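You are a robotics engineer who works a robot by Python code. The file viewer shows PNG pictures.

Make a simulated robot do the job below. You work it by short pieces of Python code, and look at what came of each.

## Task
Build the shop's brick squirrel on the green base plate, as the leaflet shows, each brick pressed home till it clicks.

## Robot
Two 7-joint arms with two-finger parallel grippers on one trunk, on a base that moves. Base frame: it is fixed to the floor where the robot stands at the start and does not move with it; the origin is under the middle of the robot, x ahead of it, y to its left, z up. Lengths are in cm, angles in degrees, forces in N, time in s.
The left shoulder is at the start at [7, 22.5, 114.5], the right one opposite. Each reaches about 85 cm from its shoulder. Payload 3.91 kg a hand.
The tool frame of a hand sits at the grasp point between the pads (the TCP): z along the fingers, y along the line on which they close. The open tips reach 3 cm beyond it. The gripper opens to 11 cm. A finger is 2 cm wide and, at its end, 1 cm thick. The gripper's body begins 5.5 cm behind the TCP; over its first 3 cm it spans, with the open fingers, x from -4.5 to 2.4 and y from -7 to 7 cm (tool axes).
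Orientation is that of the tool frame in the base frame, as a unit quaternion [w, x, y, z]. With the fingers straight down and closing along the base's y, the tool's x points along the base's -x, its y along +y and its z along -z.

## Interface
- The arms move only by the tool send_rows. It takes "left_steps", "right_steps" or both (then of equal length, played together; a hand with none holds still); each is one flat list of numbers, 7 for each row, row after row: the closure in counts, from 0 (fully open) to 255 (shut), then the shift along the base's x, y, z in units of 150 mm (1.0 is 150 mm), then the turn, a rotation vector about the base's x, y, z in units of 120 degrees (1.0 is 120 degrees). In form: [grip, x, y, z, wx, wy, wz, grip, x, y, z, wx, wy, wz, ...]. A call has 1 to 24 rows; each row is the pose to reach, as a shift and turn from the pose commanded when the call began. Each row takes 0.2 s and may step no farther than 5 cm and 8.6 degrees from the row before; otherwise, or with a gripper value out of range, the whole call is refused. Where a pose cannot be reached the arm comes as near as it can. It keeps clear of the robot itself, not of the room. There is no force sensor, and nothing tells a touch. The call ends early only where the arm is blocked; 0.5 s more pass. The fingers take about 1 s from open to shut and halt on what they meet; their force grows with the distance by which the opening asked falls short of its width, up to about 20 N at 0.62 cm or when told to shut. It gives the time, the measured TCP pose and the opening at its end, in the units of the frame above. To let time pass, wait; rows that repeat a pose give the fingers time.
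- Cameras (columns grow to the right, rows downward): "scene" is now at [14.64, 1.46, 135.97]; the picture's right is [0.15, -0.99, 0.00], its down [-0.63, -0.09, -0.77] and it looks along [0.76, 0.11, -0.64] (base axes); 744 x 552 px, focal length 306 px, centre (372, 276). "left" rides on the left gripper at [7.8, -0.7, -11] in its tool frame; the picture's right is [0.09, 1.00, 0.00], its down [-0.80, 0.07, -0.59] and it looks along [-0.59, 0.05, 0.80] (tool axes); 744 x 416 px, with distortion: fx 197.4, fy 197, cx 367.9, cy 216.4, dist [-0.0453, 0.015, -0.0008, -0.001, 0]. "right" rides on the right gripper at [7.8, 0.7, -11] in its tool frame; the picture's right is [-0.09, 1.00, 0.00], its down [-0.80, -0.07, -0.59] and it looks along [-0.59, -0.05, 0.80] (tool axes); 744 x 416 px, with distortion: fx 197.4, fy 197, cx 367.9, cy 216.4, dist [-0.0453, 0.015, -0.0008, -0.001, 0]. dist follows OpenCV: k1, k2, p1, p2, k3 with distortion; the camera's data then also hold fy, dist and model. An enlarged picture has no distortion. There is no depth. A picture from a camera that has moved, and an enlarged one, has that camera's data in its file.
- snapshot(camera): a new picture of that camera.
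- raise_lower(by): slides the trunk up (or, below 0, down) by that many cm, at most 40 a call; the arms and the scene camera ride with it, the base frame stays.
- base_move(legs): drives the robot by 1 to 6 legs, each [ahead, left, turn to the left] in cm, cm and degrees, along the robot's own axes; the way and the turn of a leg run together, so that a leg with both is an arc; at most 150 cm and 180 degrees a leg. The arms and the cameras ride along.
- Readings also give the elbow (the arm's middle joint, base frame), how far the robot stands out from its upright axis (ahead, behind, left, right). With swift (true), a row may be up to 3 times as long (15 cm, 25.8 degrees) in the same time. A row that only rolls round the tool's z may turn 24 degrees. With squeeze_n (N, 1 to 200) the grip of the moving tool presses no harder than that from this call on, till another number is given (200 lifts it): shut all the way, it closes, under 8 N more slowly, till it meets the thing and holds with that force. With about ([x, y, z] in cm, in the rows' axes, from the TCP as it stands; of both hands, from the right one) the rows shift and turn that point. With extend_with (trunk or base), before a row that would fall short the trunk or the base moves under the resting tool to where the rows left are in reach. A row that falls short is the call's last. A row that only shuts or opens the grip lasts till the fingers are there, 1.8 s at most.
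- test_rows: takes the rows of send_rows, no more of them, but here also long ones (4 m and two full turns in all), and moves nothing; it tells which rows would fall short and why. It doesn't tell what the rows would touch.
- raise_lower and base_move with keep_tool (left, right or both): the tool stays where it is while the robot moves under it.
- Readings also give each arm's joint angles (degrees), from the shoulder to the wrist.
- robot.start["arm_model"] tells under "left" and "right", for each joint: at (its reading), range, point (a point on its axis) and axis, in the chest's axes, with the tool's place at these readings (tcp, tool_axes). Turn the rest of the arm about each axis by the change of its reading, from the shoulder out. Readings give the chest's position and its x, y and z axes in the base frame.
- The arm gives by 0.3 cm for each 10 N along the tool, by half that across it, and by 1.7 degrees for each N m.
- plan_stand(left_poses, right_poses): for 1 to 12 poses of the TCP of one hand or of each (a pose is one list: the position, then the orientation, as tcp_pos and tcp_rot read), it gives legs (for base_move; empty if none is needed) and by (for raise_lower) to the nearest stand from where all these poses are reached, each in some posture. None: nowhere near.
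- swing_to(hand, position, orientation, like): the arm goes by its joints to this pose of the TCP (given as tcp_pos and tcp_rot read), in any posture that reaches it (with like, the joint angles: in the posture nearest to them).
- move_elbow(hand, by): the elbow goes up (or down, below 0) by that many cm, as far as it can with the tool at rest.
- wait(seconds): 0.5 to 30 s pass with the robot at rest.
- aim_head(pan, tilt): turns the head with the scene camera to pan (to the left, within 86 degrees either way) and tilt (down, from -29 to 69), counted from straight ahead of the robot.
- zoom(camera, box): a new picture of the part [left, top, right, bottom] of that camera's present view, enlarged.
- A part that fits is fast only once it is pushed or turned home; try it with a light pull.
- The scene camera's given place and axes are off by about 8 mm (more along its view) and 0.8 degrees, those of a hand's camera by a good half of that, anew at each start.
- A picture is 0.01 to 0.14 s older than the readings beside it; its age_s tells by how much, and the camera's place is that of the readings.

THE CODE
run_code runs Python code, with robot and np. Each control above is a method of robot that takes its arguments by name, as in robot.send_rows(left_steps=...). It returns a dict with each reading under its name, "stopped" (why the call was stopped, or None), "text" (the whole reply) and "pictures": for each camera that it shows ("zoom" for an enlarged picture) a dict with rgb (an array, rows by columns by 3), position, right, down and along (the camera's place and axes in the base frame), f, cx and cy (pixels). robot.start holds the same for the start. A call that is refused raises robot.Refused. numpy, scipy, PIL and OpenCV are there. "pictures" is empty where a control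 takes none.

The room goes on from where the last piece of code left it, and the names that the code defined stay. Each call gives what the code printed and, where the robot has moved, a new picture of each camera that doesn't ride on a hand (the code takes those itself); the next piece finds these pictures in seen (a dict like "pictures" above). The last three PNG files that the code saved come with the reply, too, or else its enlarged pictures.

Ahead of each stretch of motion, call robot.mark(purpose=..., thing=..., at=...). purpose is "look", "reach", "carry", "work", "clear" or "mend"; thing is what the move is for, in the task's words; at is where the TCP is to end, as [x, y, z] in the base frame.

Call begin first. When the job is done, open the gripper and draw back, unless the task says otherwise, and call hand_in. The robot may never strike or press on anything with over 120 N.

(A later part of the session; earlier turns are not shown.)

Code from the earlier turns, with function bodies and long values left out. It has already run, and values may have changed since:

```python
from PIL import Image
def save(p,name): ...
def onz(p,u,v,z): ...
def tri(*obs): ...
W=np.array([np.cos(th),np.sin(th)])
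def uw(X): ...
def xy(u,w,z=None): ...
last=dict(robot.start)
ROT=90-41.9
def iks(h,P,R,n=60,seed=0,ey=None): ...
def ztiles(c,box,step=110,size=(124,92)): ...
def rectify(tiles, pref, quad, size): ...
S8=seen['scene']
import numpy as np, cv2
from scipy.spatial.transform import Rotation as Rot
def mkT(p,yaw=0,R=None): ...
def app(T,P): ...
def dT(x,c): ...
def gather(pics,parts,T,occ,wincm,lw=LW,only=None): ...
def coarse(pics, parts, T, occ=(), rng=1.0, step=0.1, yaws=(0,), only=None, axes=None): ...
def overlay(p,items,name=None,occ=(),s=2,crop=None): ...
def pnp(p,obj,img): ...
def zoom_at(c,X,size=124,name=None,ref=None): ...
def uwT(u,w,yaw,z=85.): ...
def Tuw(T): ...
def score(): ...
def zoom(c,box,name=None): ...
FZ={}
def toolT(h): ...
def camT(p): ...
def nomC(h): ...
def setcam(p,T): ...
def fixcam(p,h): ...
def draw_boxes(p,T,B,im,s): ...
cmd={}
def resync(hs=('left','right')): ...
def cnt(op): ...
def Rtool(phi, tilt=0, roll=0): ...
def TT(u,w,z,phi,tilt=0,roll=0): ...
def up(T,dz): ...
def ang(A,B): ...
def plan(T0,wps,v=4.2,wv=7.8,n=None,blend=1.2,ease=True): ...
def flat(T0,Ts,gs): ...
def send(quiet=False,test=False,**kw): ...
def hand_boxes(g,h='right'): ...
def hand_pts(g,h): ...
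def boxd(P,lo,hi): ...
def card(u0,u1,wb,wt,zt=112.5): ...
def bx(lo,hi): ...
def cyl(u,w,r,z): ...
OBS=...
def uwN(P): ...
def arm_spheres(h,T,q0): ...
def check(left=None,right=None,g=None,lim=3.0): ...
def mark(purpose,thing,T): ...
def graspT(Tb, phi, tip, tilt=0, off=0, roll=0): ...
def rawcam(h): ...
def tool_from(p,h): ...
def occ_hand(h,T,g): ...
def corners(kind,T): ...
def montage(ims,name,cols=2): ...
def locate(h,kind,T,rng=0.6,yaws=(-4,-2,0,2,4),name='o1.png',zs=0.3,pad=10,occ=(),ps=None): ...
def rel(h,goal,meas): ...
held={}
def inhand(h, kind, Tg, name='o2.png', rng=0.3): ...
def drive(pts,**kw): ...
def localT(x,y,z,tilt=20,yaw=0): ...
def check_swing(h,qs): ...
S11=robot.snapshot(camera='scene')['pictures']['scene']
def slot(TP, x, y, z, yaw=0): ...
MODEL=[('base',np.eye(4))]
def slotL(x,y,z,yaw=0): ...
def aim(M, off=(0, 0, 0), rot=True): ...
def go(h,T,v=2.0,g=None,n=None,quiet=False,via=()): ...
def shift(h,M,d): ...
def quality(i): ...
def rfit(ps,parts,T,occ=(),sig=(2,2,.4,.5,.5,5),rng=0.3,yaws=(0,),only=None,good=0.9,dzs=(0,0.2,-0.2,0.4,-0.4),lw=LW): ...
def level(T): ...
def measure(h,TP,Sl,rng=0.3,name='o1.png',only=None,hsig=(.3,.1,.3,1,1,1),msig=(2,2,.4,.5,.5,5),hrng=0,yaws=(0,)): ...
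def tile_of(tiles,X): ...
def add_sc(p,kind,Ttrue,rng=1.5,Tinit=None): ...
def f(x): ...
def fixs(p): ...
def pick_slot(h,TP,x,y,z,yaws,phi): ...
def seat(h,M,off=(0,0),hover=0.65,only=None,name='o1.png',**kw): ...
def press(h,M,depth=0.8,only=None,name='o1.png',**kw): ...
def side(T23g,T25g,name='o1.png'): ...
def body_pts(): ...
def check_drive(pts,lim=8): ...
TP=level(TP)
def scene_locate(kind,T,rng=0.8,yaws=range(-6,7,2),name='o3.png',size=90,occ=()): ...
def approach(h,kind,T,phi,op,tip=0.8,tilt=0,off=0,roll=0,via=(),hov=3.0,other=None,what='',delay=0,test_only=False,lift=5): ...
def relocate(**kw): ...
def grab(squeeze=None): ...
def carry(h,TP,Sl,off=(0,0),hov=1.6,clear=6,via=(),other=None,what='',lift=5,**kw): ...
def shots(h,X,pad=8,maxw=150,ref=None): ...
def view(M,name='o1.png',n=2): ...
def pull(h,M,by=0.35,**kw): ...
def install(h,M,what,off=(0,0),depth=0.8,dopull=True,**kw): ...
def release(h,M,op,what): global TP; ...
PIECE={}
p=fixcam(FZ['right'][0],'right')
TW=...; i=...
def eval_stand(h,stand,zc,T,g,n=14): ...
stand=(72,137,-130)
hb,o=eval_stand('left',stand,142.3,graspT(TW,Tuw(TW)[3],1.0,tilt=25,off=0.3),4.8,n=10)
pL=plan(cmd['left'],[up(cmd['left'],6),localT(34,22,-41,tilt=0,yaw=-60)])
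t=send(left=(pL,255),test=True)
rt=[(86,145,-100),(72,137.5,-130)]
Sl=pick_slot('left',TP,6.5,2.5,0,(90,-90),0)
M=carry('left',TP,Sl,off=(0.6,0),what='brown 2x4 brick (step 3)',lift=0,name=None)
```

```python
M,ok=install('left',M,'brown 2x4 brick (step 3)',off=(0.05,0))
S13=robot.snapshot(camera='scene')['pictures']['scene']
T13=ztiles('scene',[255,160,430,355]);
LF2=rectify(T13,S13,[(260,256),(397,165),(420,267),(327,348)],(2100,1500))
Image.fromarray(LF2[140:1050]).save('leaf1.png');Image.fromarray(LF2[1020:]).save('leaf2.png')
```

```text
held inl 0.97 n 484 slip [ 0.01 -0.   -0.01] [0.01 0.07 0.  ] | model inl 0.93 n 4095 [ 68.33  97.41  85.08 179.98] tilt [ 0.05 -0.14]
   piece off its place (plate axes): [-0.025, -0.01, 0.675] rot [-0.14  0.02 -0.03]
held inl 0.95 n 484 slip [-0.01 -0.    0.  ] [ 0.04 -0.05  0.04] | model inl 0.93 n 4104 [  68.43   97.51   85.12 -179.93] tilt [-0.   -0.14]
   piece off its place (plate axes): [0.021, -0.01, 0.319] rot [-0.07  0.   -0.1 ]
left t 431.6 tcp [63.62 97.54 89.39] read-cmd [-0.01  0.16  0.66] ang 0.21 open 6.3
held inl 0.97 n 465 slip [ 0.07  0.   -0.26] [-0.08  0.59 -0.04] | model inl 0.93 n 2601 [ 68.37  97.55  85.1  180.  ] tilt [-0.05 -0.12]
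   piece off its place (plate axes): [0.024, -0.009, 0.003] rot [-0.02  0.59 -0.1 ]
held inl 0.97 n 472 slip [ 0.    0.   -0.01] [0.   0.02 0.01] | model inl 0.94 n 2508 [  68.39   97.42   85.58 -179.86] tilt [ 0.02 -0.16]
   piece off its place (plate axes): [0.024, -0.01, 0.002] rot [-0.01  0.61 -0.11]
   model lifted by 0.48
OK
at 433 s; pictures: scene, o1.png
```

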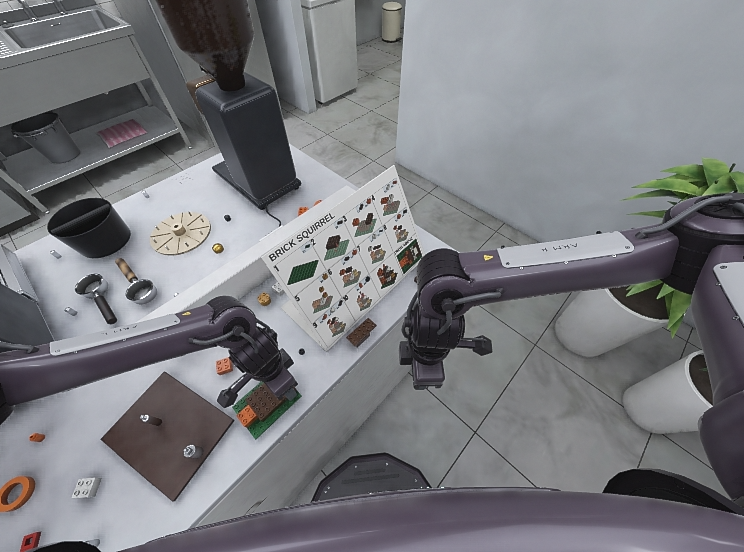

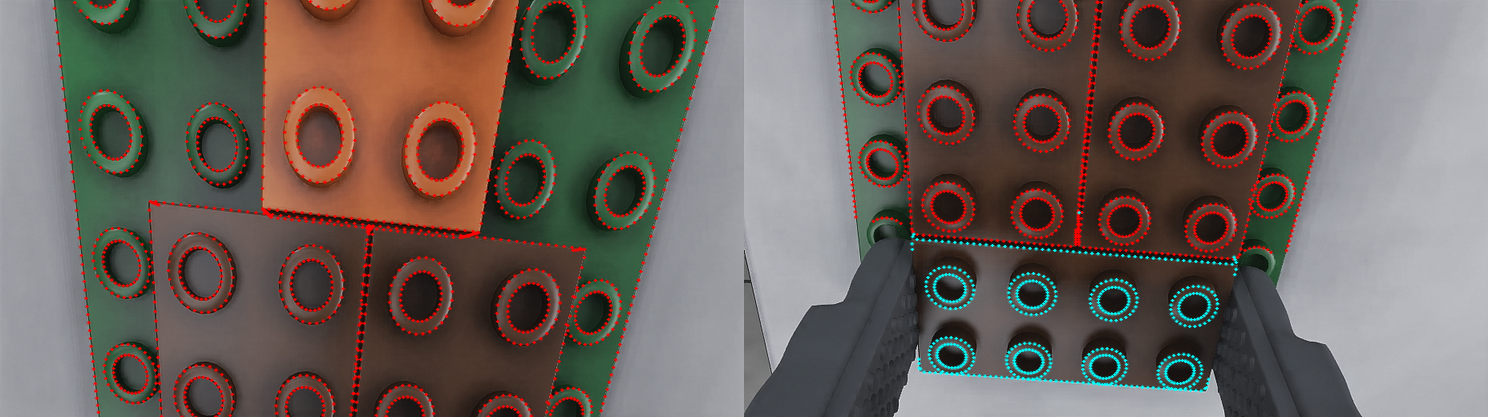

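View /workdir/runs/start0/leaf1.png

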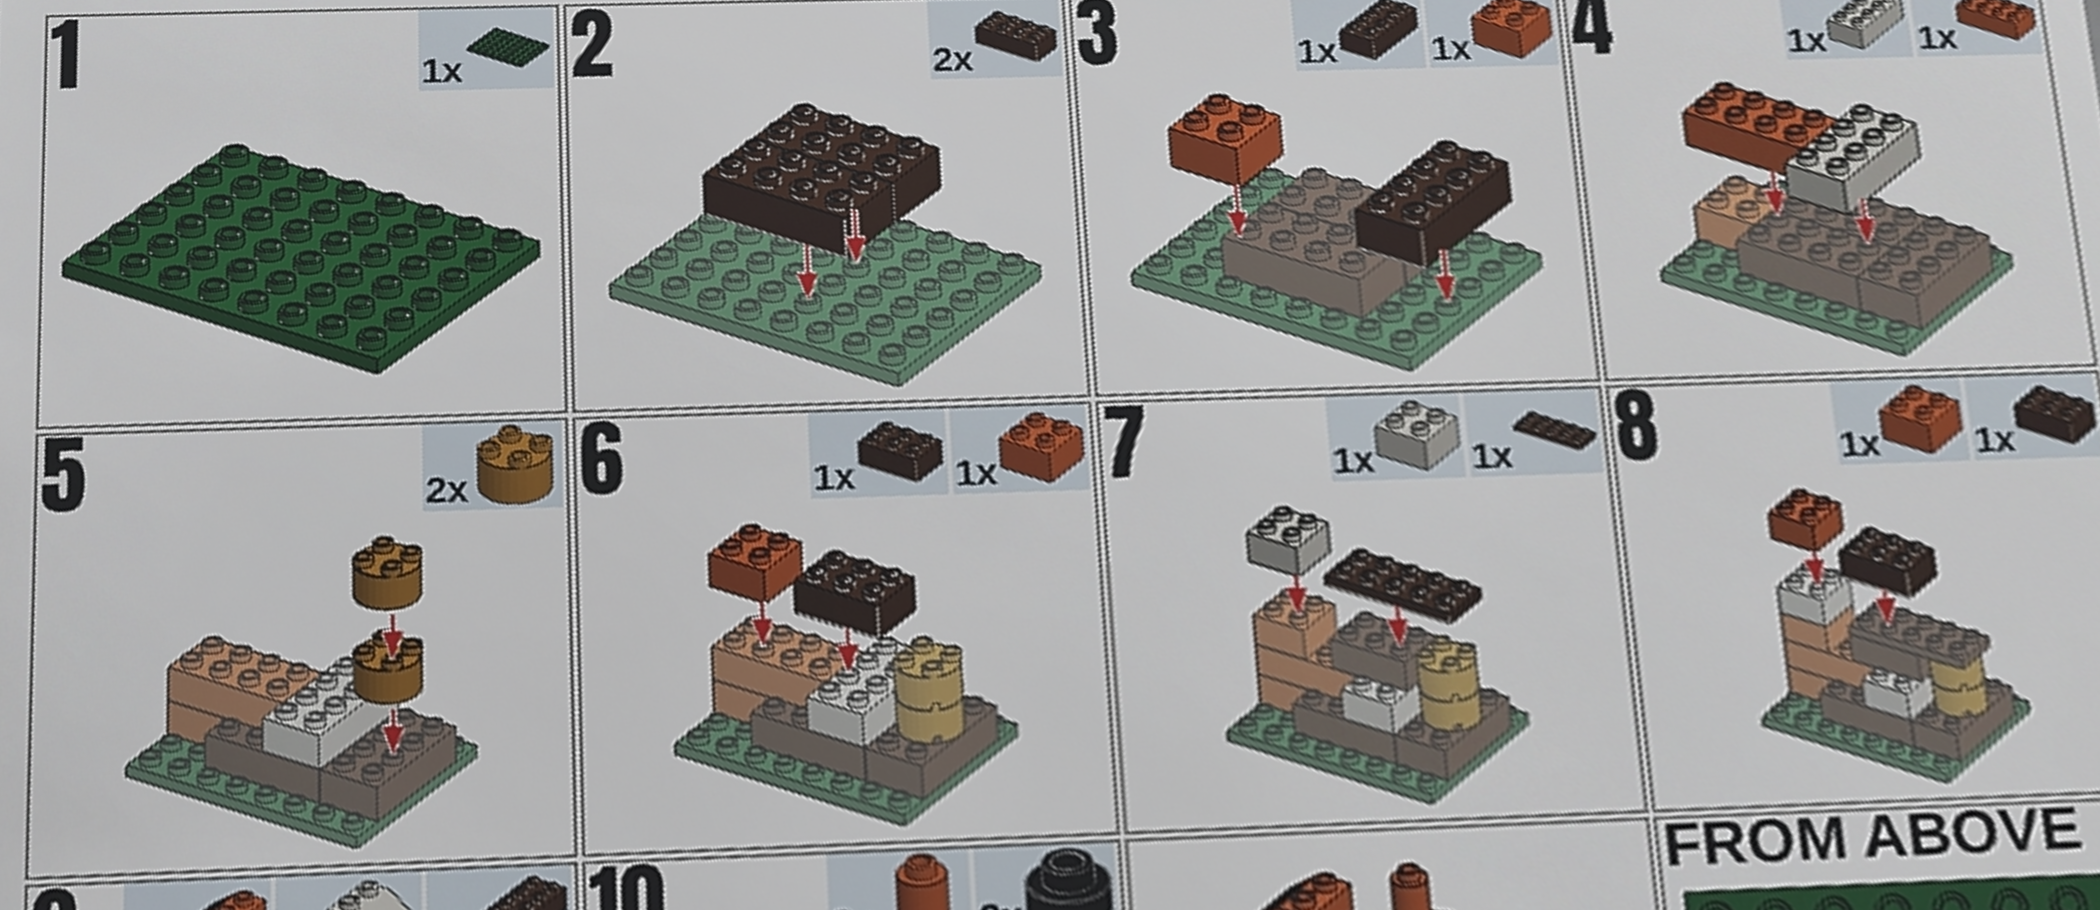

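View /workdir/runs/start0/leaf2.png

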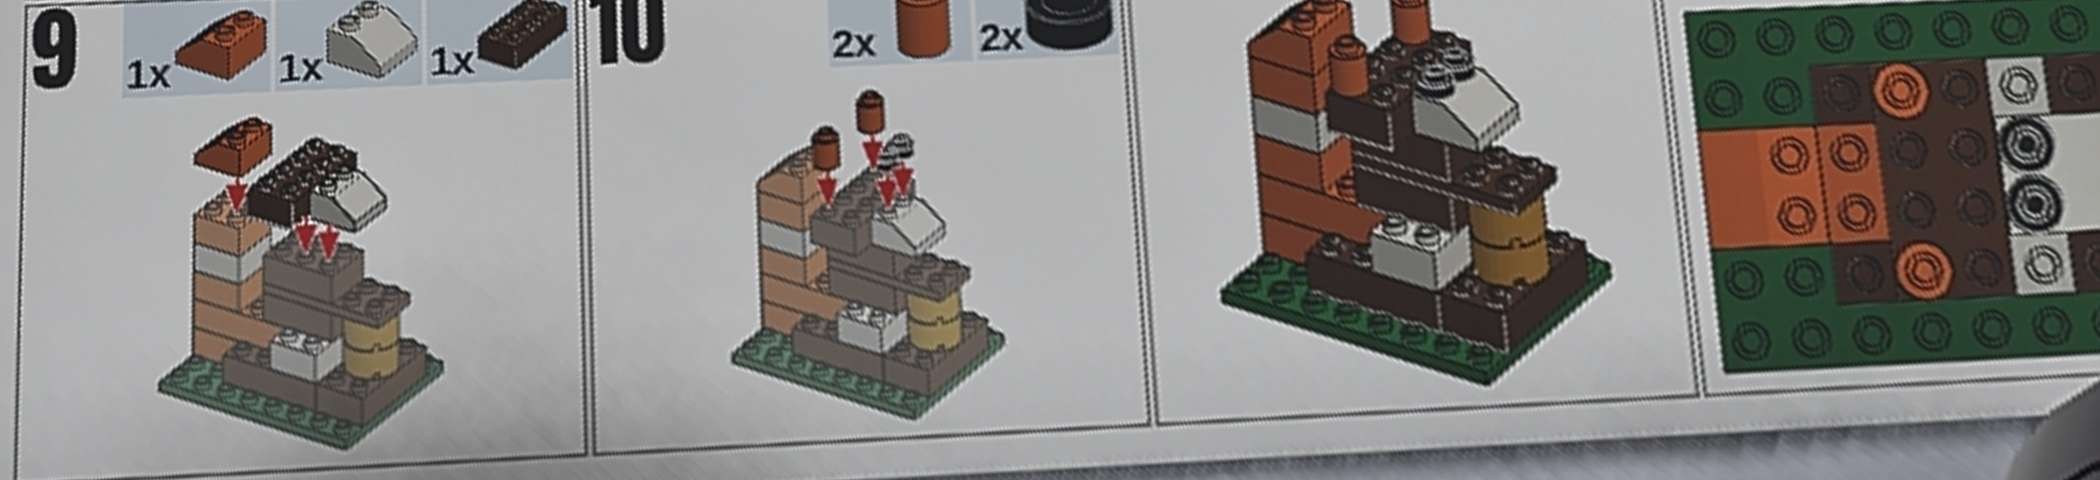

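```python
release('left',M,7.6,'brown 2x4 brick')
TW=PIECE['W24']
TWs=TW@mkT([0,0.8,0])
via=[up(cmd['left'],5.5),TT(61,81,96,5,18)]
approach('left','b24',TWs,Tuw(TW)[3],6.0,tip=1.1,tilt=25,off=0.0,via=via,hov=3.5,lift=3.5,what='white 2x4 brick (step 4)',test_only=True)
```

```text
rows 12 near: {'left hand rail': (1.3, 11), 'left hand strut': (1.7, 11)} {'left': [60.0, 21.0, -93.0, 34.0, -38.0, 8.0, 60.0], 'right': [77.0, 37.0, -107.0, 117.0, -72.0, -20.0, 83.0]}
every row is in reach
at 433 s; pictures: scene
```

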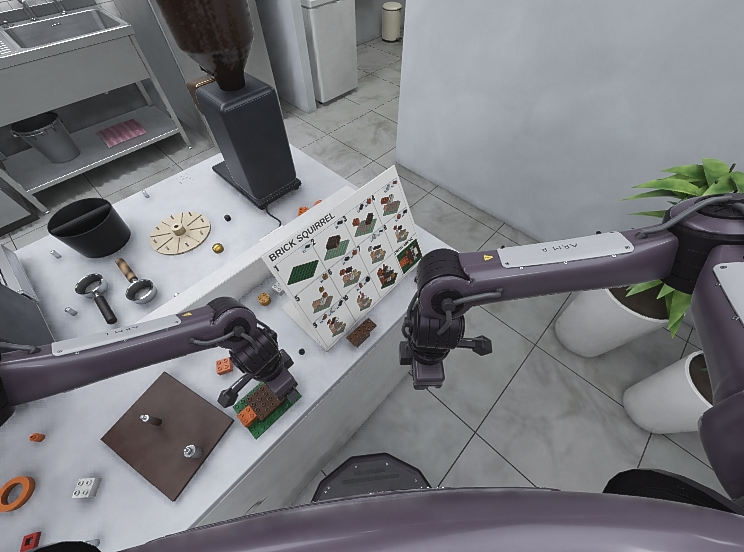

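```python
if approach('left','b24',TWs,Tuw(TW)[3],6.0,tip=1.1,tilt=25,off=0.0,via=via,hov=3.5,lift=3.5,what='white 2x4 brick (step 4)'):
    print(last['left_joint angles'])
    TW=locate('left','b24',TW,rng=0.5,occ=[('r22',PIECE['G1'])]);save(rawcam('left'),'l.png')
    check(left=[rel('left',graspT(TW@mkT([0,0.8,0]),Tuw(TW)[3],1.1,tilt=25),tool_from(locate.ps[0],'left'))],lim=6)
```

```text
rows 12 near: {'left hand rail': (1.3, 11), 'left hand strut': (1.7, 11)} {'left': [60.0, 21.0, -93.0, 34.0, -38.0, 8.0, 60.0], 'right': [77.0, 37.0, -107.0, 117.0, -72.0, -20.0, 83.0]}
every row is in reach
left t 436.1 tcp [48.87 75.   92.23] read-cmd [-0.02  0.18  0.19] ang 0.40 open 5.97
[60.7, 31.4, -87.7, 50.7, -41.3, 1.2, 61.8]
fit n=673 med=0.27px inl=0.97 sd [0.02 0.01 0.02 0.12 0.12 0.07] moved [ 0.18 -0.13  0.22  0.07 -0.09  0.01]
b24 at [46.2  73.99 85.27  7.37]
rows 1 near: {'left arm leaflet': (3.0, 0), 'left hand strut': (1.7, 0), 'left hand rail': (1.3, 0)} {'left': [60.0, 21.0, -91.0, 33.0, -38.0, 8.0, 59.0], 'right': [77.0, 37.0, -107.0, 117.0, -72.0, -20.0, 84.0]}
at 436 s; pictures: scene, o1.png, l.png
```

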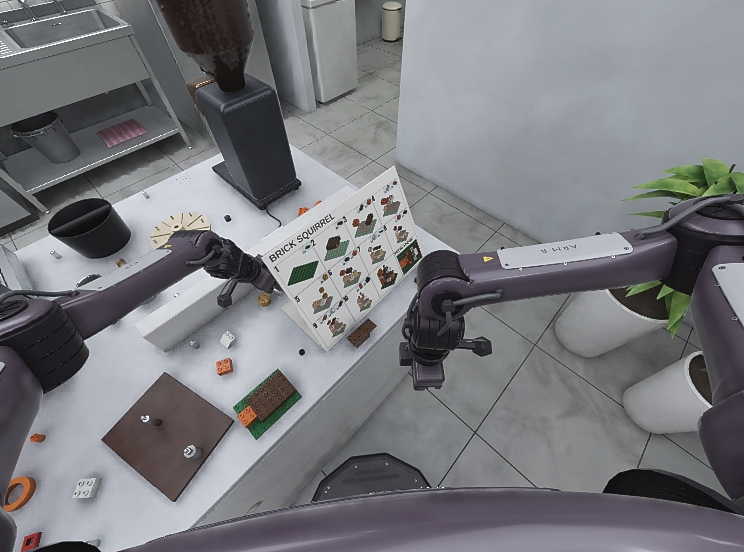

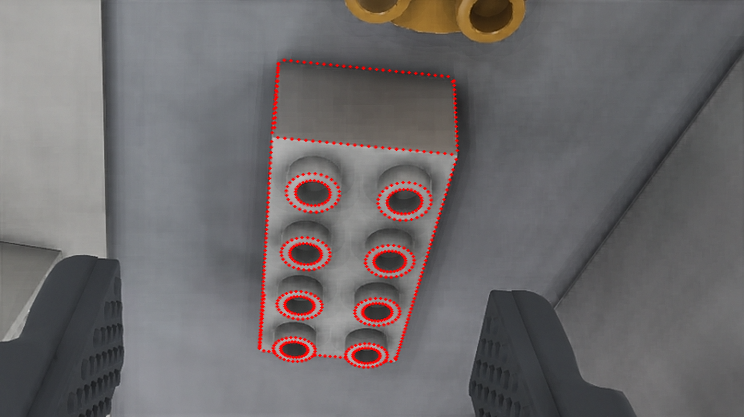

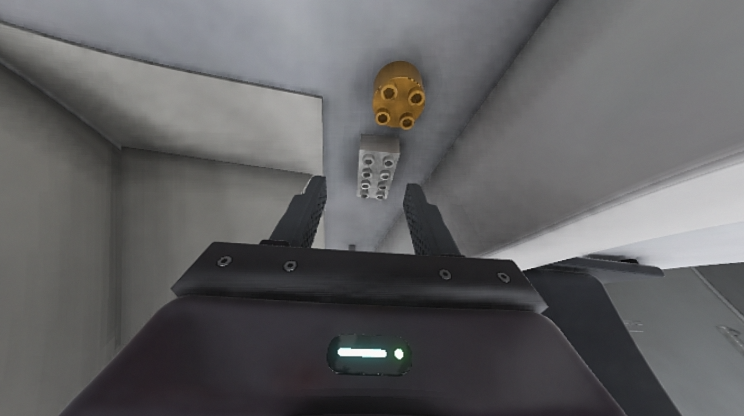

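```python
approach.last.update(T=TW@mkT([0,0.6,0]),dphi=0,tip=1.15)
PIECE['G1']=locate('left','r22',PIECE['G1'],rng=0.4,name=None,ps=shots('left',corners('r22',PIECE['G1'])))
grab()
Sl=pick_slot('left',TP,4.5,2.5,1.92,(90,-90),90)
Tg=TP@Sl@np.linalg.inv(held['left'][1]);print(Tuw(Tg))
p=plan(cmd['left'],[up(cmd['left']@mkT([0,0,-3]),1.5),TT(60,80,97,10,22),up(Tg,5),up(Tg,1.5)]);check(left=p+[Tg]);print(send(left=(p,None),test=True))
```

```text
fit n=730 med=0.38px inl=0.92 sd [0.01 0.01 0.01 0.15 0.15 0.13] moved [ 0.07 -0.08  0.2   0.12  0.09  0.31]
r22 at [53.16 74.26 85.2   2.71]
left t 439.0 tcp [47.34 74.61 88.84] read-cmd [-0.03  0.19  0.05] ang 0.33 open 3.07
fit n=593 med=0.36px inl=0.94 sd [0.02 0.02 0.01 0.14 0.13 0.08] moved [ 0.2  -0.15  0.15  0.11 -0.19  0.02]
in hand [ 0.36 -0.01  3.94] change [-0.13 -0.01 -0.11] [ 0.18  0.07 -0.1 ]
[66.78 98.76 91.28 90.04]
rows 18 near: {'left hand rail': (1.8, 0)} {'left': [22.0, 47.0, -70.0, 109.0, -55.0, -74.0, 162.0], 'right': [77.0, 37.0, -107.0, 117.0, -72.0, -20.0, 84.0]}
every row is in reach
at 439 s; pictures: scene, o2.png
```

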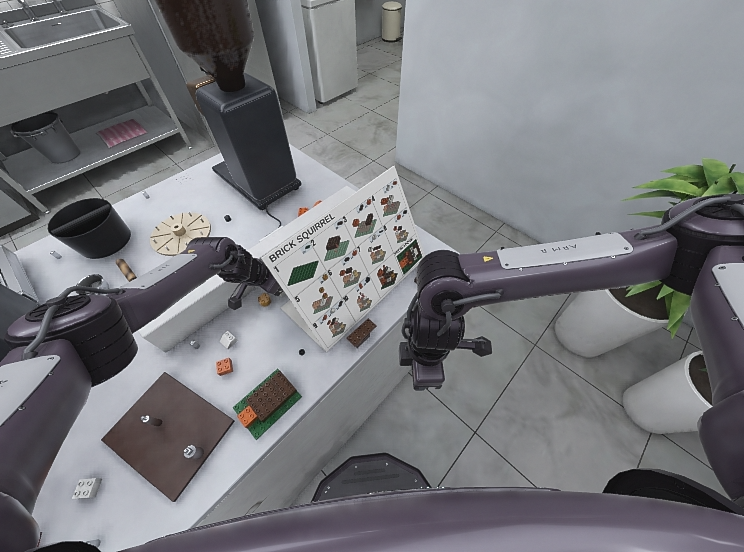

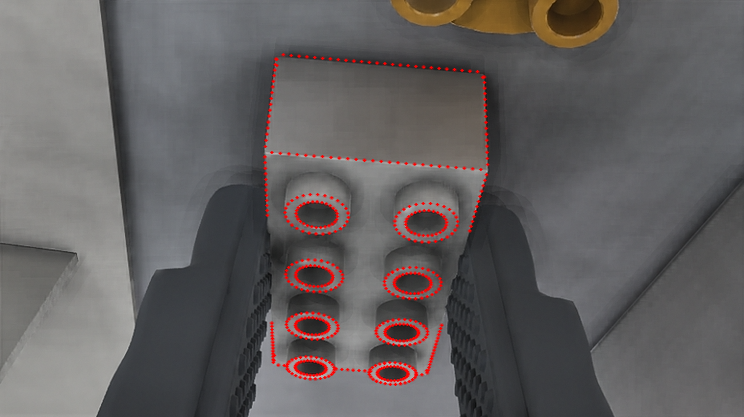

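```python
M=carry('left',TP,Sl,lift=0,via=[up(cmd['left']@mkT([0,0,-3]),1.5),TT(60,80,97,10,22)],clear=5,hov=1.5,what='white 2x4 brick (step 4)',name=None)
if M: view(M)
```

```text
rows 18 near: {'left hand rail': (1.8, 0)} {'left': [22.0, 47.0, -70.0, 109.0, -55.0, -74.0, 162.0], 'right': [77.0, 37.0, -107.0, 117.0, -72.0, -20.0, 84.0]}
every row is in reach
left t 444.2 tcp [66.98 98.96 92.95] read-cmd [0.2  0.2  0.17] ang 0.12 open 3.07
[0.5, 47.4, -51.9, 116.2, -17.8, -80.6, 118.1]
held inl 0.96 n 702 slip [-0.04  0.    0.06] [-0.01  0.07  0.05] | model inl 0.89 n 3228 [  68.51   97.25   85.25 -179.95] tilt [ 0.09 -0.25]
   piece off its place (plate axes): [-0.089, -0.292, 1.6] rot [-0.06  0.15  0.03]
at 444 s; pictures: scene, o1.png
```

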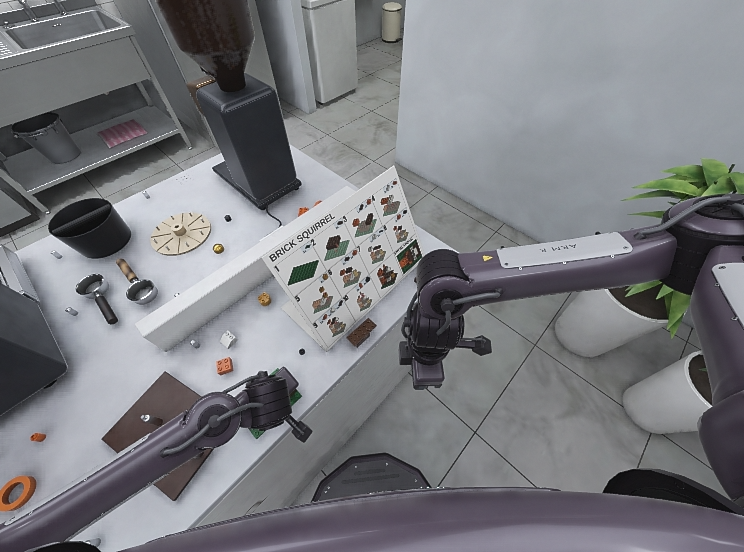

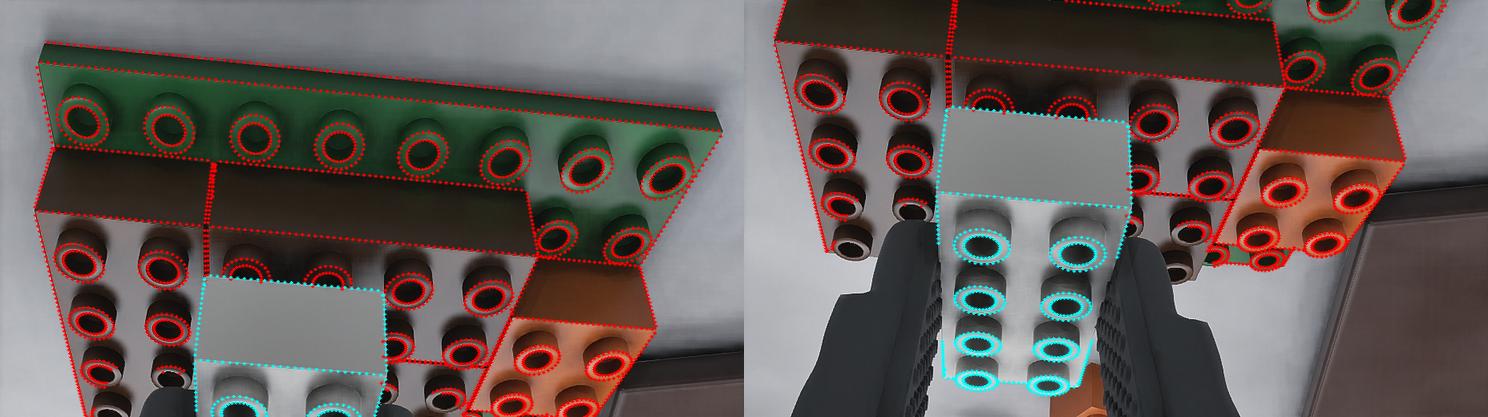

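```python
M,ok=install('left',M,'white 2x4 brick (step 4)',depth=0.7)
```

```text
held inl 0.97 n 819 slip [ 0.01 -0.01 -0.01] [ 0.08  0.02 -0.05] | model inl 0.89 n 3579 [  68.58   97.19   85.2  -179.94] tilt [ 0.1  -0.04]
   piece off its place (plate axes): [0.274, 0.09, 0.509] rot [-0.15  0.1   0.02]
held inl 0.97 n 853 slip [-0.01  0.    0.01] [-0.02 -0.06  0.05] | model inl 0.88 n 3466 [  68.65   97.21   85.19 -180.  ] tilt [ 0.01 -0.02]
   piece off its place (plate axes): [-0.026, -0.076, 0.512] rot [ 0.18 -0.22 -0.02]
held inl 0.96 n 860 slip [-0. -0.  0.] [0.05 0.01 0.01] | model inl 0.88 n 3504 [  68.56   97.34   85.2  -179.99] tilt [ 0.03 -0.03]
   piece off its place (plate axes): [-0.012, 0.061, 0.297] rot [ 0.25 -0.3   0.1 ]
held inl 0.94 n 883 slip [ 0.01 -0.   -0.01] [-0.    0.   -0.02] | model inl 0.88 n 3511 [ 68.57  97.53  85.15 179.85] tilt [ 0.06 -0.15]
   piece off its place (plate axes): [-0.01, 0.049, 0.306] rot [ 0.24 -0.27  0.13]
NOT DONE
at 448 s; pictures: scene, o1.png
```

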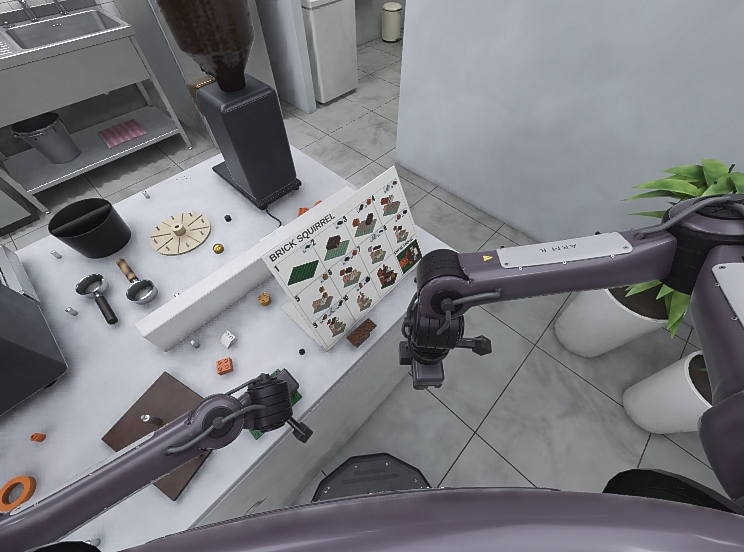

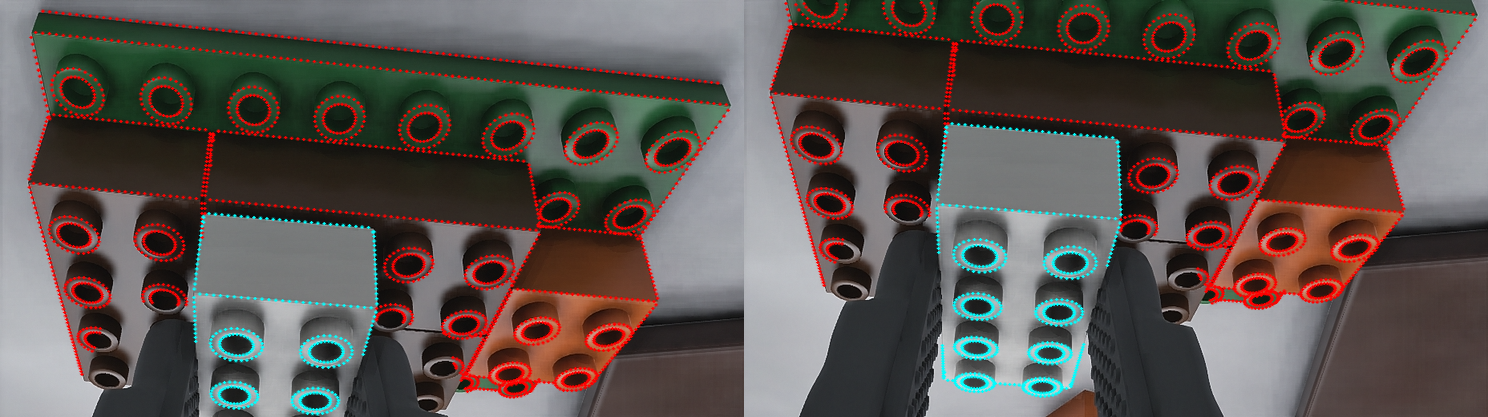

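```python
mark('work','press home: white 2x4 brick (step 4)',cmd['left'])
M=press('left',M,depth=0.7,name=None);view(M);print(held['left'][1][:3,3])
```

```text
left t 448.9 tcp [66.85 98.77 91.44] read-cmd [-0.09  0.21  0.7 ] ang 0.45 open 3.07
held inl 0.97 n 867 slip [-0.    0.    0.01] [-0.04 -0.01  0.02] | model inl 0.89 n 3505 [ 68.55  97.51  85.24 179.91] tilt [ 0.15 -0.06]
   piece off its place (plate axes): [-0.009, 0.059, 0.066] rot [ 0.68 -0.2   0.16]
[ 0.32 -0.01  3.99]
at 449 s; pictures: scene, o1.png
```

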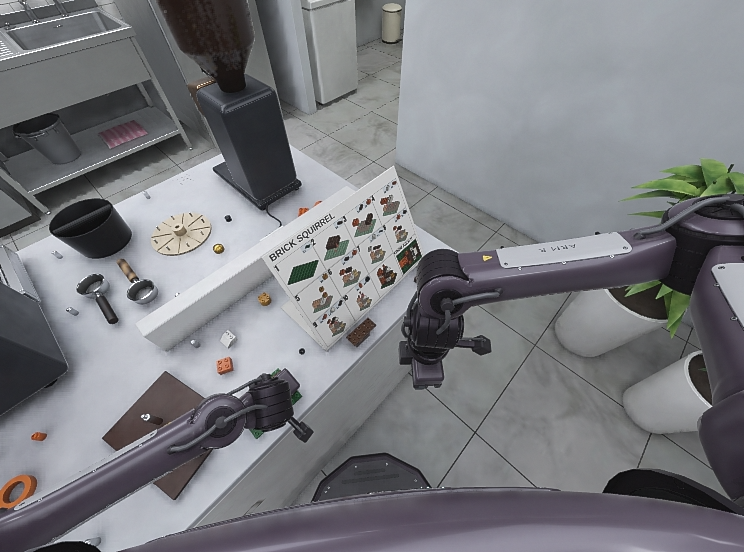

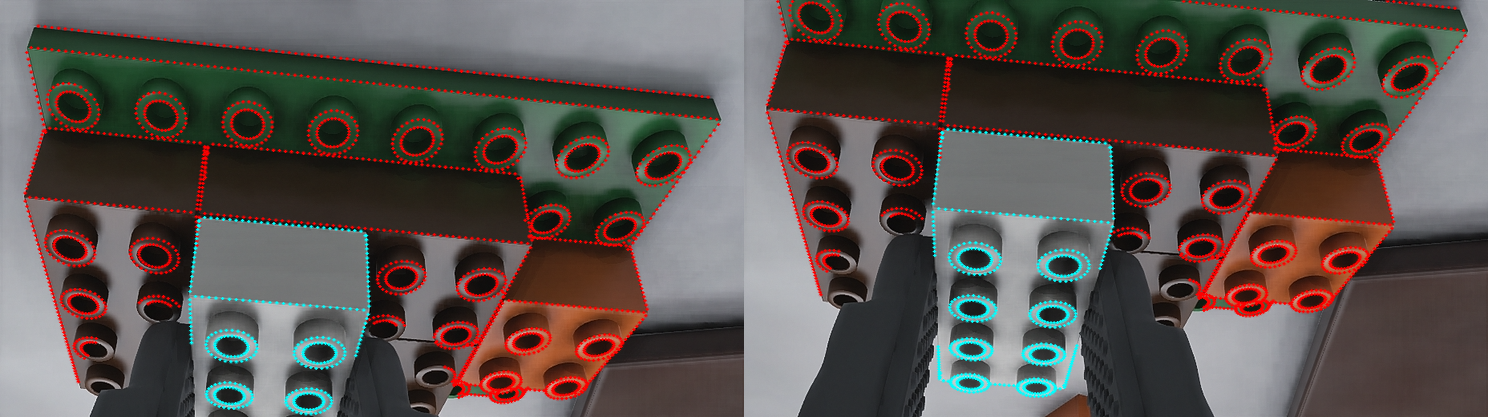

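```python
gv=M['give']
go('left',shift('left',M,(0,0,-0.4)),n=2)
z0=M['e'][2];M=measure('left',M['TP'],M['Sl'],name=None);M['give']=gv+0.4-(z0-M['e'][2]);print(held['left'][1][:3,3])
ref=rawcam('left');zz=zoom_at('left',app(M['Tb'],np.array([[0,0,0.]]))[0]+3.2*np.r_[W,0],size=70,ref=ref)
montage([cv2.convertScaleAbs(zz['rgb'],alpha=1.6),overlay(M['ps'][-1],[(MODEL,M['TP']),('b24',M['Tb'])],s=1)],'o1.png')
```

```text
left t 449.5 tcp [66.88 98.84 91.21] read-cmd [-0.07  0.28  0.87] ang 0.66 open 3.06
held inl 0.97 n 824 slip [ 0.    0.01 -0.13] [-0.32  0.93  0.18] | model inl 0.89 n 3499 [ 68.66  97.43  85.14 179.95] tilt [ 0.03 -0.05]
   piece off its place (plate axes): [-0.005, 0.028, -0.027] rot [-0.11  0.11  0.22]
[ 0.32 -0.    3.86]
at 450 s; pictures: scene, o1.png
```

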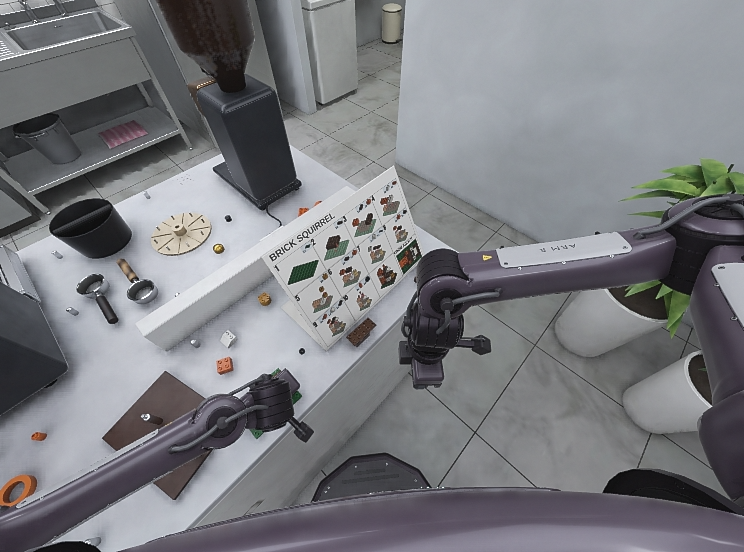

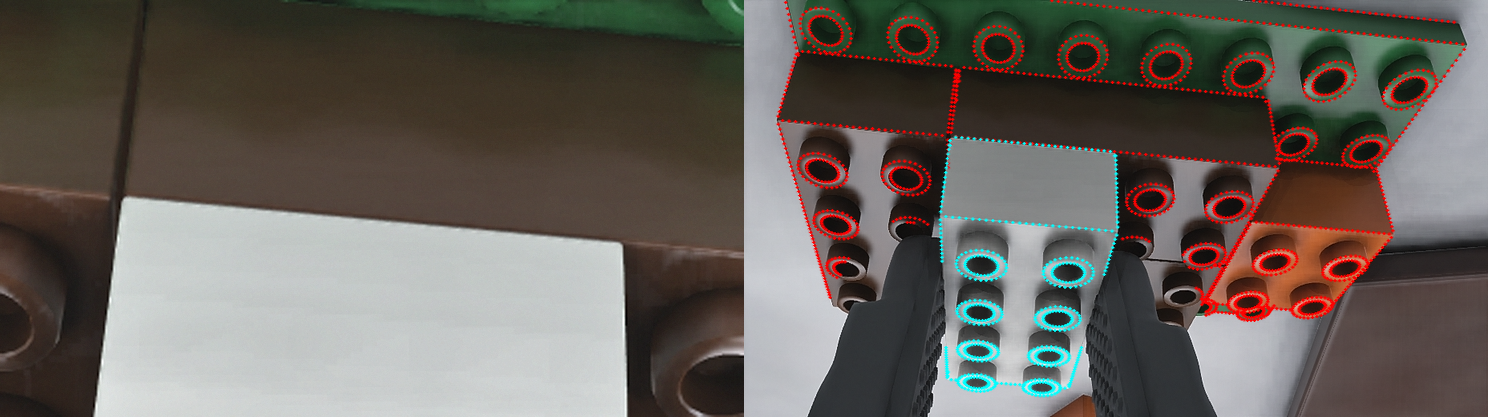

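```python
M=pull('left',M)
if abs(M['e'][2])<0.05:
    release('left',M,4.8,'white 2x4 brick')
    pL=plan(cmd['left'],[up(cmd['left'],6),localT(34,20,-41,tilt=0,yaw=-50)]);check(left=pL);t=send(left=(pL,None),test=True);print(t)
    if t.startswith('every'):
        send(left=(pL,None));print(last['left_joint angles'],last['stands out'])
        LOAD={'left':1,'right':1};rt=[(8,144,-80),(-26,131.5,-40),(-38,100,-5),(-32,69,-5)];check_drive(rt)
```

```text
held inl 0.97 n 847 slip [-0.02 -0.    0.01] [-0.07 -0.18 -0.02] | model inl 0.89 n 3437 [ 68.67  97.4   85.84 179.82] tilt [-0.26 -0.45]
   piece off its place (plate axes): [-0.009, 0.049, -0.036] rot [-0.06  0.18  0.22]
   model lifted by 0.70
rows 15 near: {} {'left': [-12.0, -23.0, 19.0, 120.0, -60.0, -110.0, -17.0], 'right': [77.0, 37.0, -107.0, 117.0, -72.0, -20.0, 84.0]}
every row is in reach
left t 455.9 tcp [ 66.28  98.28 101.11] read-cmd [-0.11  0.18  0.05] ang 0.27 open 4.78
[-19.4, -3.6, 0.0, 123.8, -13.7, -104.7, -38.1] [41.4, 26.5, 28.3, 46.2]
{'base counter': (4.3, 0.0, 0.0), 'base pot1': (9.0, 2.0, 0.1), 'arm leaflet': (1.2, 3.0, 1.0), 'base bin': (6.9, 3.0, 1.0)}
at 456 s; pictures: scene, 574_zoom.png, 575_zoom.png
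```

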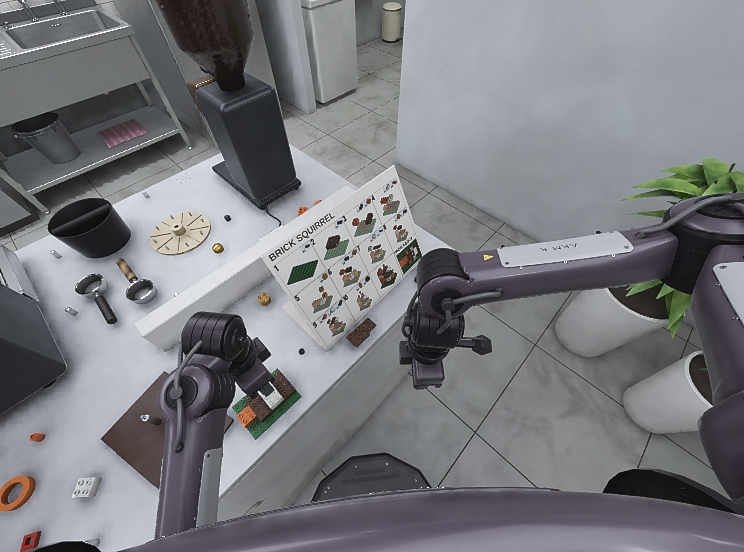

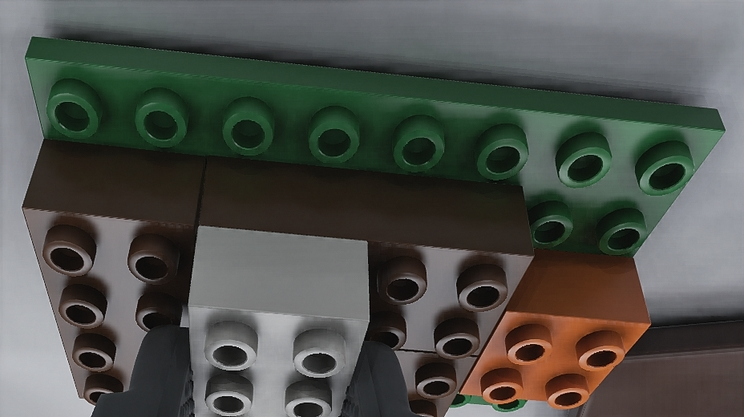

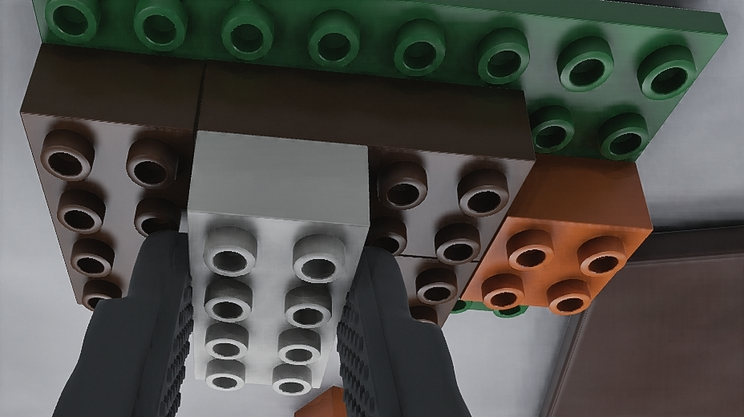

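```python
def pull(h,M,by=0.3,**kw):
    mark('work','light pull',cmd[h])
    go(h,shift(h,M,(0,0,M['give']+by)),n=3,quiet=True)
    M2=measure(h,up(M['TP'],by),M['Sl'],name=None,msig=(2,2,.5,2,2,5),**kw)
    lift=M2['Tb'][2,3]-M['Tb'][2,3];M2['by']=float(np.clip(0.5*(lift+by),0.1,1));print('   model lifted by %.2f'%(M2['TP'][2,3]-M['TP'][2,3]));return M2
def seat(h,M,off=(0,0),hover=0.65,only=None,name='o1.png',**kw):
    Sl=M['Sl']
    go(h,aim(M,(off[0],off[1],hover)),quiet=True)
    M=measure(h,M['TP'],Sl,name=name,only=only,**kw)
    for k in range(3):
        if M['ip']['inl']<0.7 or M['ib']['inl']<0.7: print('poor fit');return M,False
        e=M['e']
        if (np.abs(M['er']).max()>1.0 or np.abs(e[:2]).max()>0.35) and e[2]>0.45:
            go(h,aim(M,(0,0,0.6)),quiet=True)
        else:
            ex=0.2 if k and e[2]<0.47 else 0
            T1=shift(h,M,(-e[0],-e[1],max(0.5-e[2],-0.1)+ex));T2=shift(h,M,(-e[0],-e[1],0.2-e[2]+ex))
            send(quiet=True,**{h:([T1,(T1+T2)/2,T2],None)})
        M=measure(h,M['TP'],Sl,name=name,only=only,**kw)
        if M['e'][2]<0.375 and np.abs(M['e'][:2]).max()<0.085: return M,True
    return M,False
mark('reach','orange 2x4 brick (step 4) and orange slope',TT(24.8,55.4,89,228))
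pL=plan(cmd['left'],[localT(33,8,-41,tilt=0,yaw=-55)]);check(left=pL);t=send(left=(pL,None),test=True);print(t)
if t.startswith('every'):
    send(left=(pL,None))
    rt=[(8,144,-80),(-26,131.5,-40),(-38,100,-5),(-32,68.5,-5)];check_drive(rt)
```

```text
rows 5 near: {} {'left': [-14.0, 2.0, -23.0, 119.0, -15.0, -105.0, -19.0], 'right': [78.0, 37.0, -107.0, 117.0, -72.0, -20.0, 84.0]}
every row is in reach
left t 458.9 tcp [ 58.72 106.1  100.86] read-cmd [ 0.93 -0.65  0.  ] ang 0.50 open 4.78
{'base counter': (4.3, 0.0, 0.0), 'base pot1': (9.0, 2.0, 0.1), 'arm leaflet': (3.4, 3.0, 0.7), 'base bin': (6.4, 3.0, 1.0)}
at 459 s; pictures: scene
```

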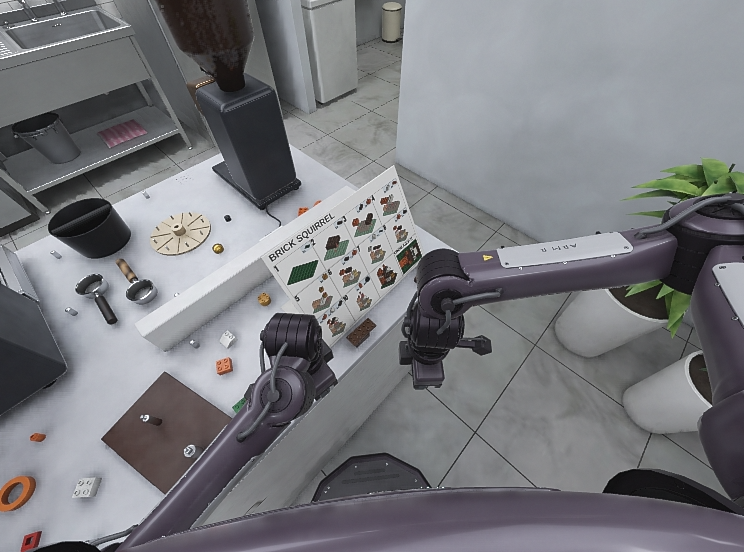

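```python
resync()
drive([(8,144,-80)]);drive([(-26,131.5,-40)]);drive([(-39,100,-5)])
rt=[(-38,75,-5),(-31.8,68.5,-5)];check_drive(rt);drive(rt)
PIECE['O24']=scene_locate('b24',PIECE['O24'],name='o1.png');PIECE['OS']=scene_locate('slope',PIECE['OS'],name='o2.png')
```

```text
drive None 463.1 [  7.36 143.63 -79.2 ]
drive None 466.1 [-25.54 131.46 -39.9 ]
drive None 468.7 [-39.34 100.77  -5.5 ]
{'base counter': (5.3, 1.0, 1.0), 'arm leaflet': (5.5, 1.0, 0.7), 'base bin': (6.3, 1.0, 1.0)}
drive None 472.0 [-31.7   67.74  -5.7 ]
scene b24 [24.76 55.66 85.14 47.61] 0.99
scene slope [ 17.71  55.13  85.   -63.12] 0.96
at 472 s; pictures: scene, o1.png, o2.png
```

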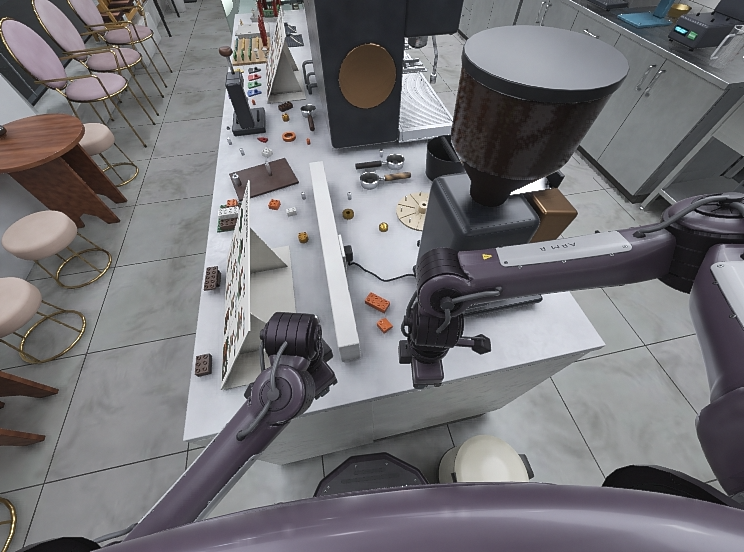

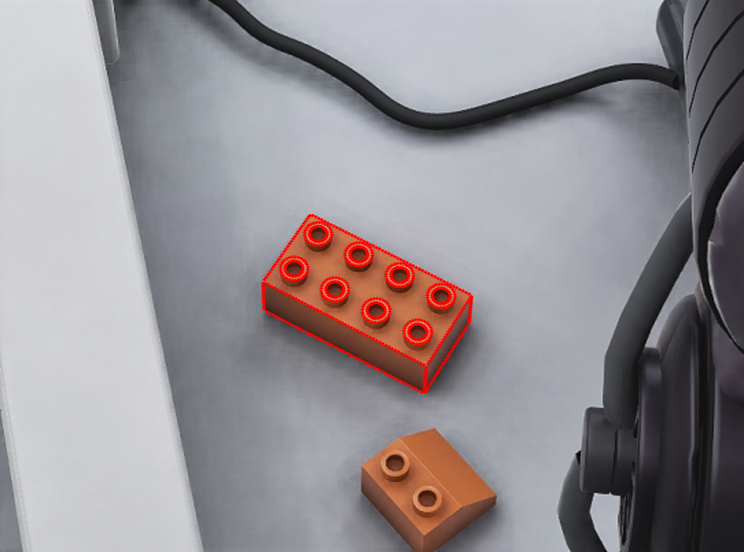

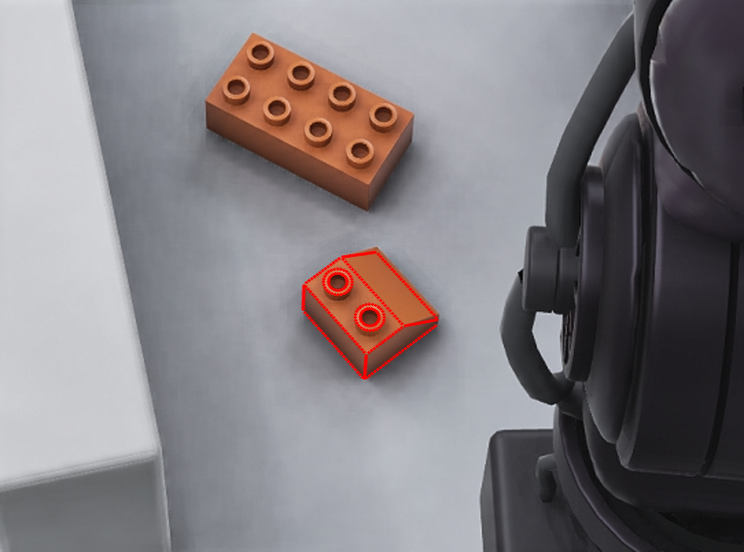

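```python
S14=fixs(seen['scene'])
X,e=tri((S14,545,57),(fixs(S11),176,40),(fixs(S8),406,67));print('hopper',uw(X),e);hp=uw(X)
print(np.linalg.norm(onz(S14,463,55,X[2])-X),np.linalg.norm(onz(S14,628,68,X[2])-X))
OBS['hopper']=lambda P:np.maximum(np.hypot(P[:,0]-hp[0],P[:,1]-hp[1])-11,122-P[:,2])
T=PIECE['O24']
if approach('right','b24',T,Tuw(T)[3]+180,4.6,tip=0.9,what='orange 2x4 brick (step 4)',test_only=True): pass
```

```text
hopper [ 24.5   33.29 144.23] [np.float64(0.25748573397785574), np.float64(0.38526800747376033), np.float64(0.4264660056982757)]
11.221971650942576 9.839691298829818
rows 10 near: {'right arm grinder': (2.0, 5), 'right arm hopper': (3.0, 5), 'right hand rail': (1.7, 9)} {'left': [-5.0, 18.0, -42.0, 119.0, 36.0, -107.0, -45.0], 'right': [65.0, -10.0, -117.0, 18.0, -60.0, 12.0, 73.0]}
every row is in reach
at 472 s; pictures: scene
```

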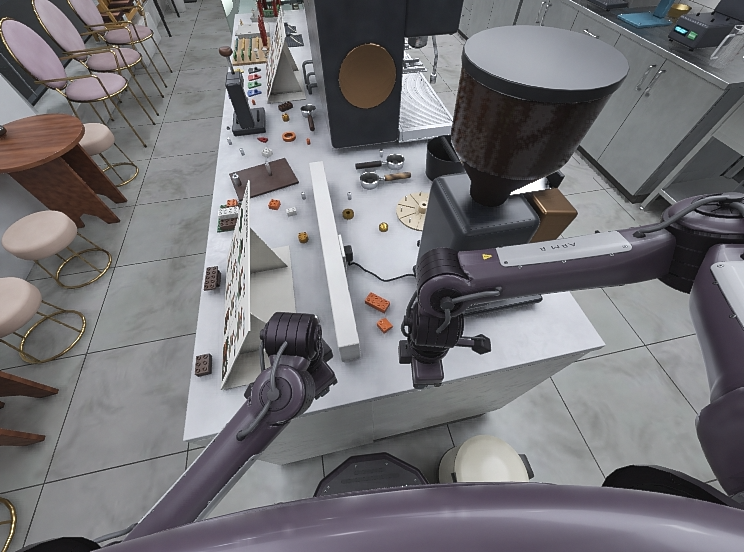

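```python
OBS['grinder']=bx((16,17,85),(34,42,122))
via=[TT(12,58,100,245),TT(21,57.5,97,230)]
if approach('right','b24',T,Tuw(T)[3]+180,4.6,tip=0.9,via=via,lift=2,what='orange 2x4 brick (step 4)',test_only=True): pass
```

```text
rows 10 near: {'right hand rail': (1.7, 9)} {'left': [-5.0, 18.0, -42.0, 119.0, 36.0, -107.0, -45.0], 'right': [66.0, -10.0, -117.0, 18.0, -60.0, 12.0, 73.0]}
every row is in reach
at 472 s; pictures: scene
```

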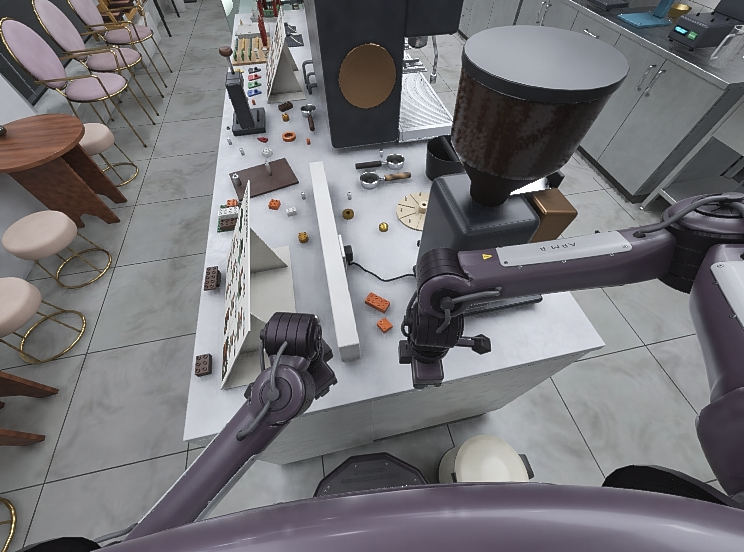

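```python
if approach('right','b24',T,Tuw(T)[3]+180,4.6,tip=0.9,via=via,lift=2,what='orange 2x4 brick (step 4)'):
    print(last['right_joint angles']);relocate()
    t=send(right=([up(cmd['right'],-3.1)],None),test=True);print(t)
    if t.startswith('every'): grab();print(last['right_joint angles'])
```

```text
rows 10 near: {'right hand rail': (1.7, 9)} {'left': [-5.0, 18.0, -42.0, 119.0, 36.0, -107.0, -45.0], 'right': [66.0, -10.0, -117.0, 18.0, -60.0, 12.0, 73.0]}
every row is in reach
right t 474.2 tcp [24.51 55.97 92.16] read-cmd [-0.26  0.31  0.12] ang 0.41 open 4.58
[69.3, -1.4, -106.1, 33.2, -64.5, 0.5, 74.4]
fit n=678 med=0.30px inl=0.97 sd [0.01 0.01 0.02 0.15 0.15 0.07] moved [ 0.1  -0.01 -0.31  0.25 -0.14  0.13]
b24 at [24.84 55.59 84.83 47.74]
every row is in reach
right t 476.4 tcp [24.95 55.45 88.73] read-cmd [ 0.03  0.19 -0.07] ang 0.43 open 3.09
fit n=566 med=0.31px inl=0.94 sd [0.01 0.01 0.02 0.25 0.15 0.07] moved [-0.08  0.03  0.14  0.14 -0.01 -0.39]
in hand [ 0.13 -0.02  3.76] change [ 0.13 -0.02 -0.14] [-0.14 -0.01  0.39]
[64.7, -11.0, -117.5, 14.4, -59.6, 13.3, 71.8]
at 476 s; pictures: scene, o1.png, o2.png
```

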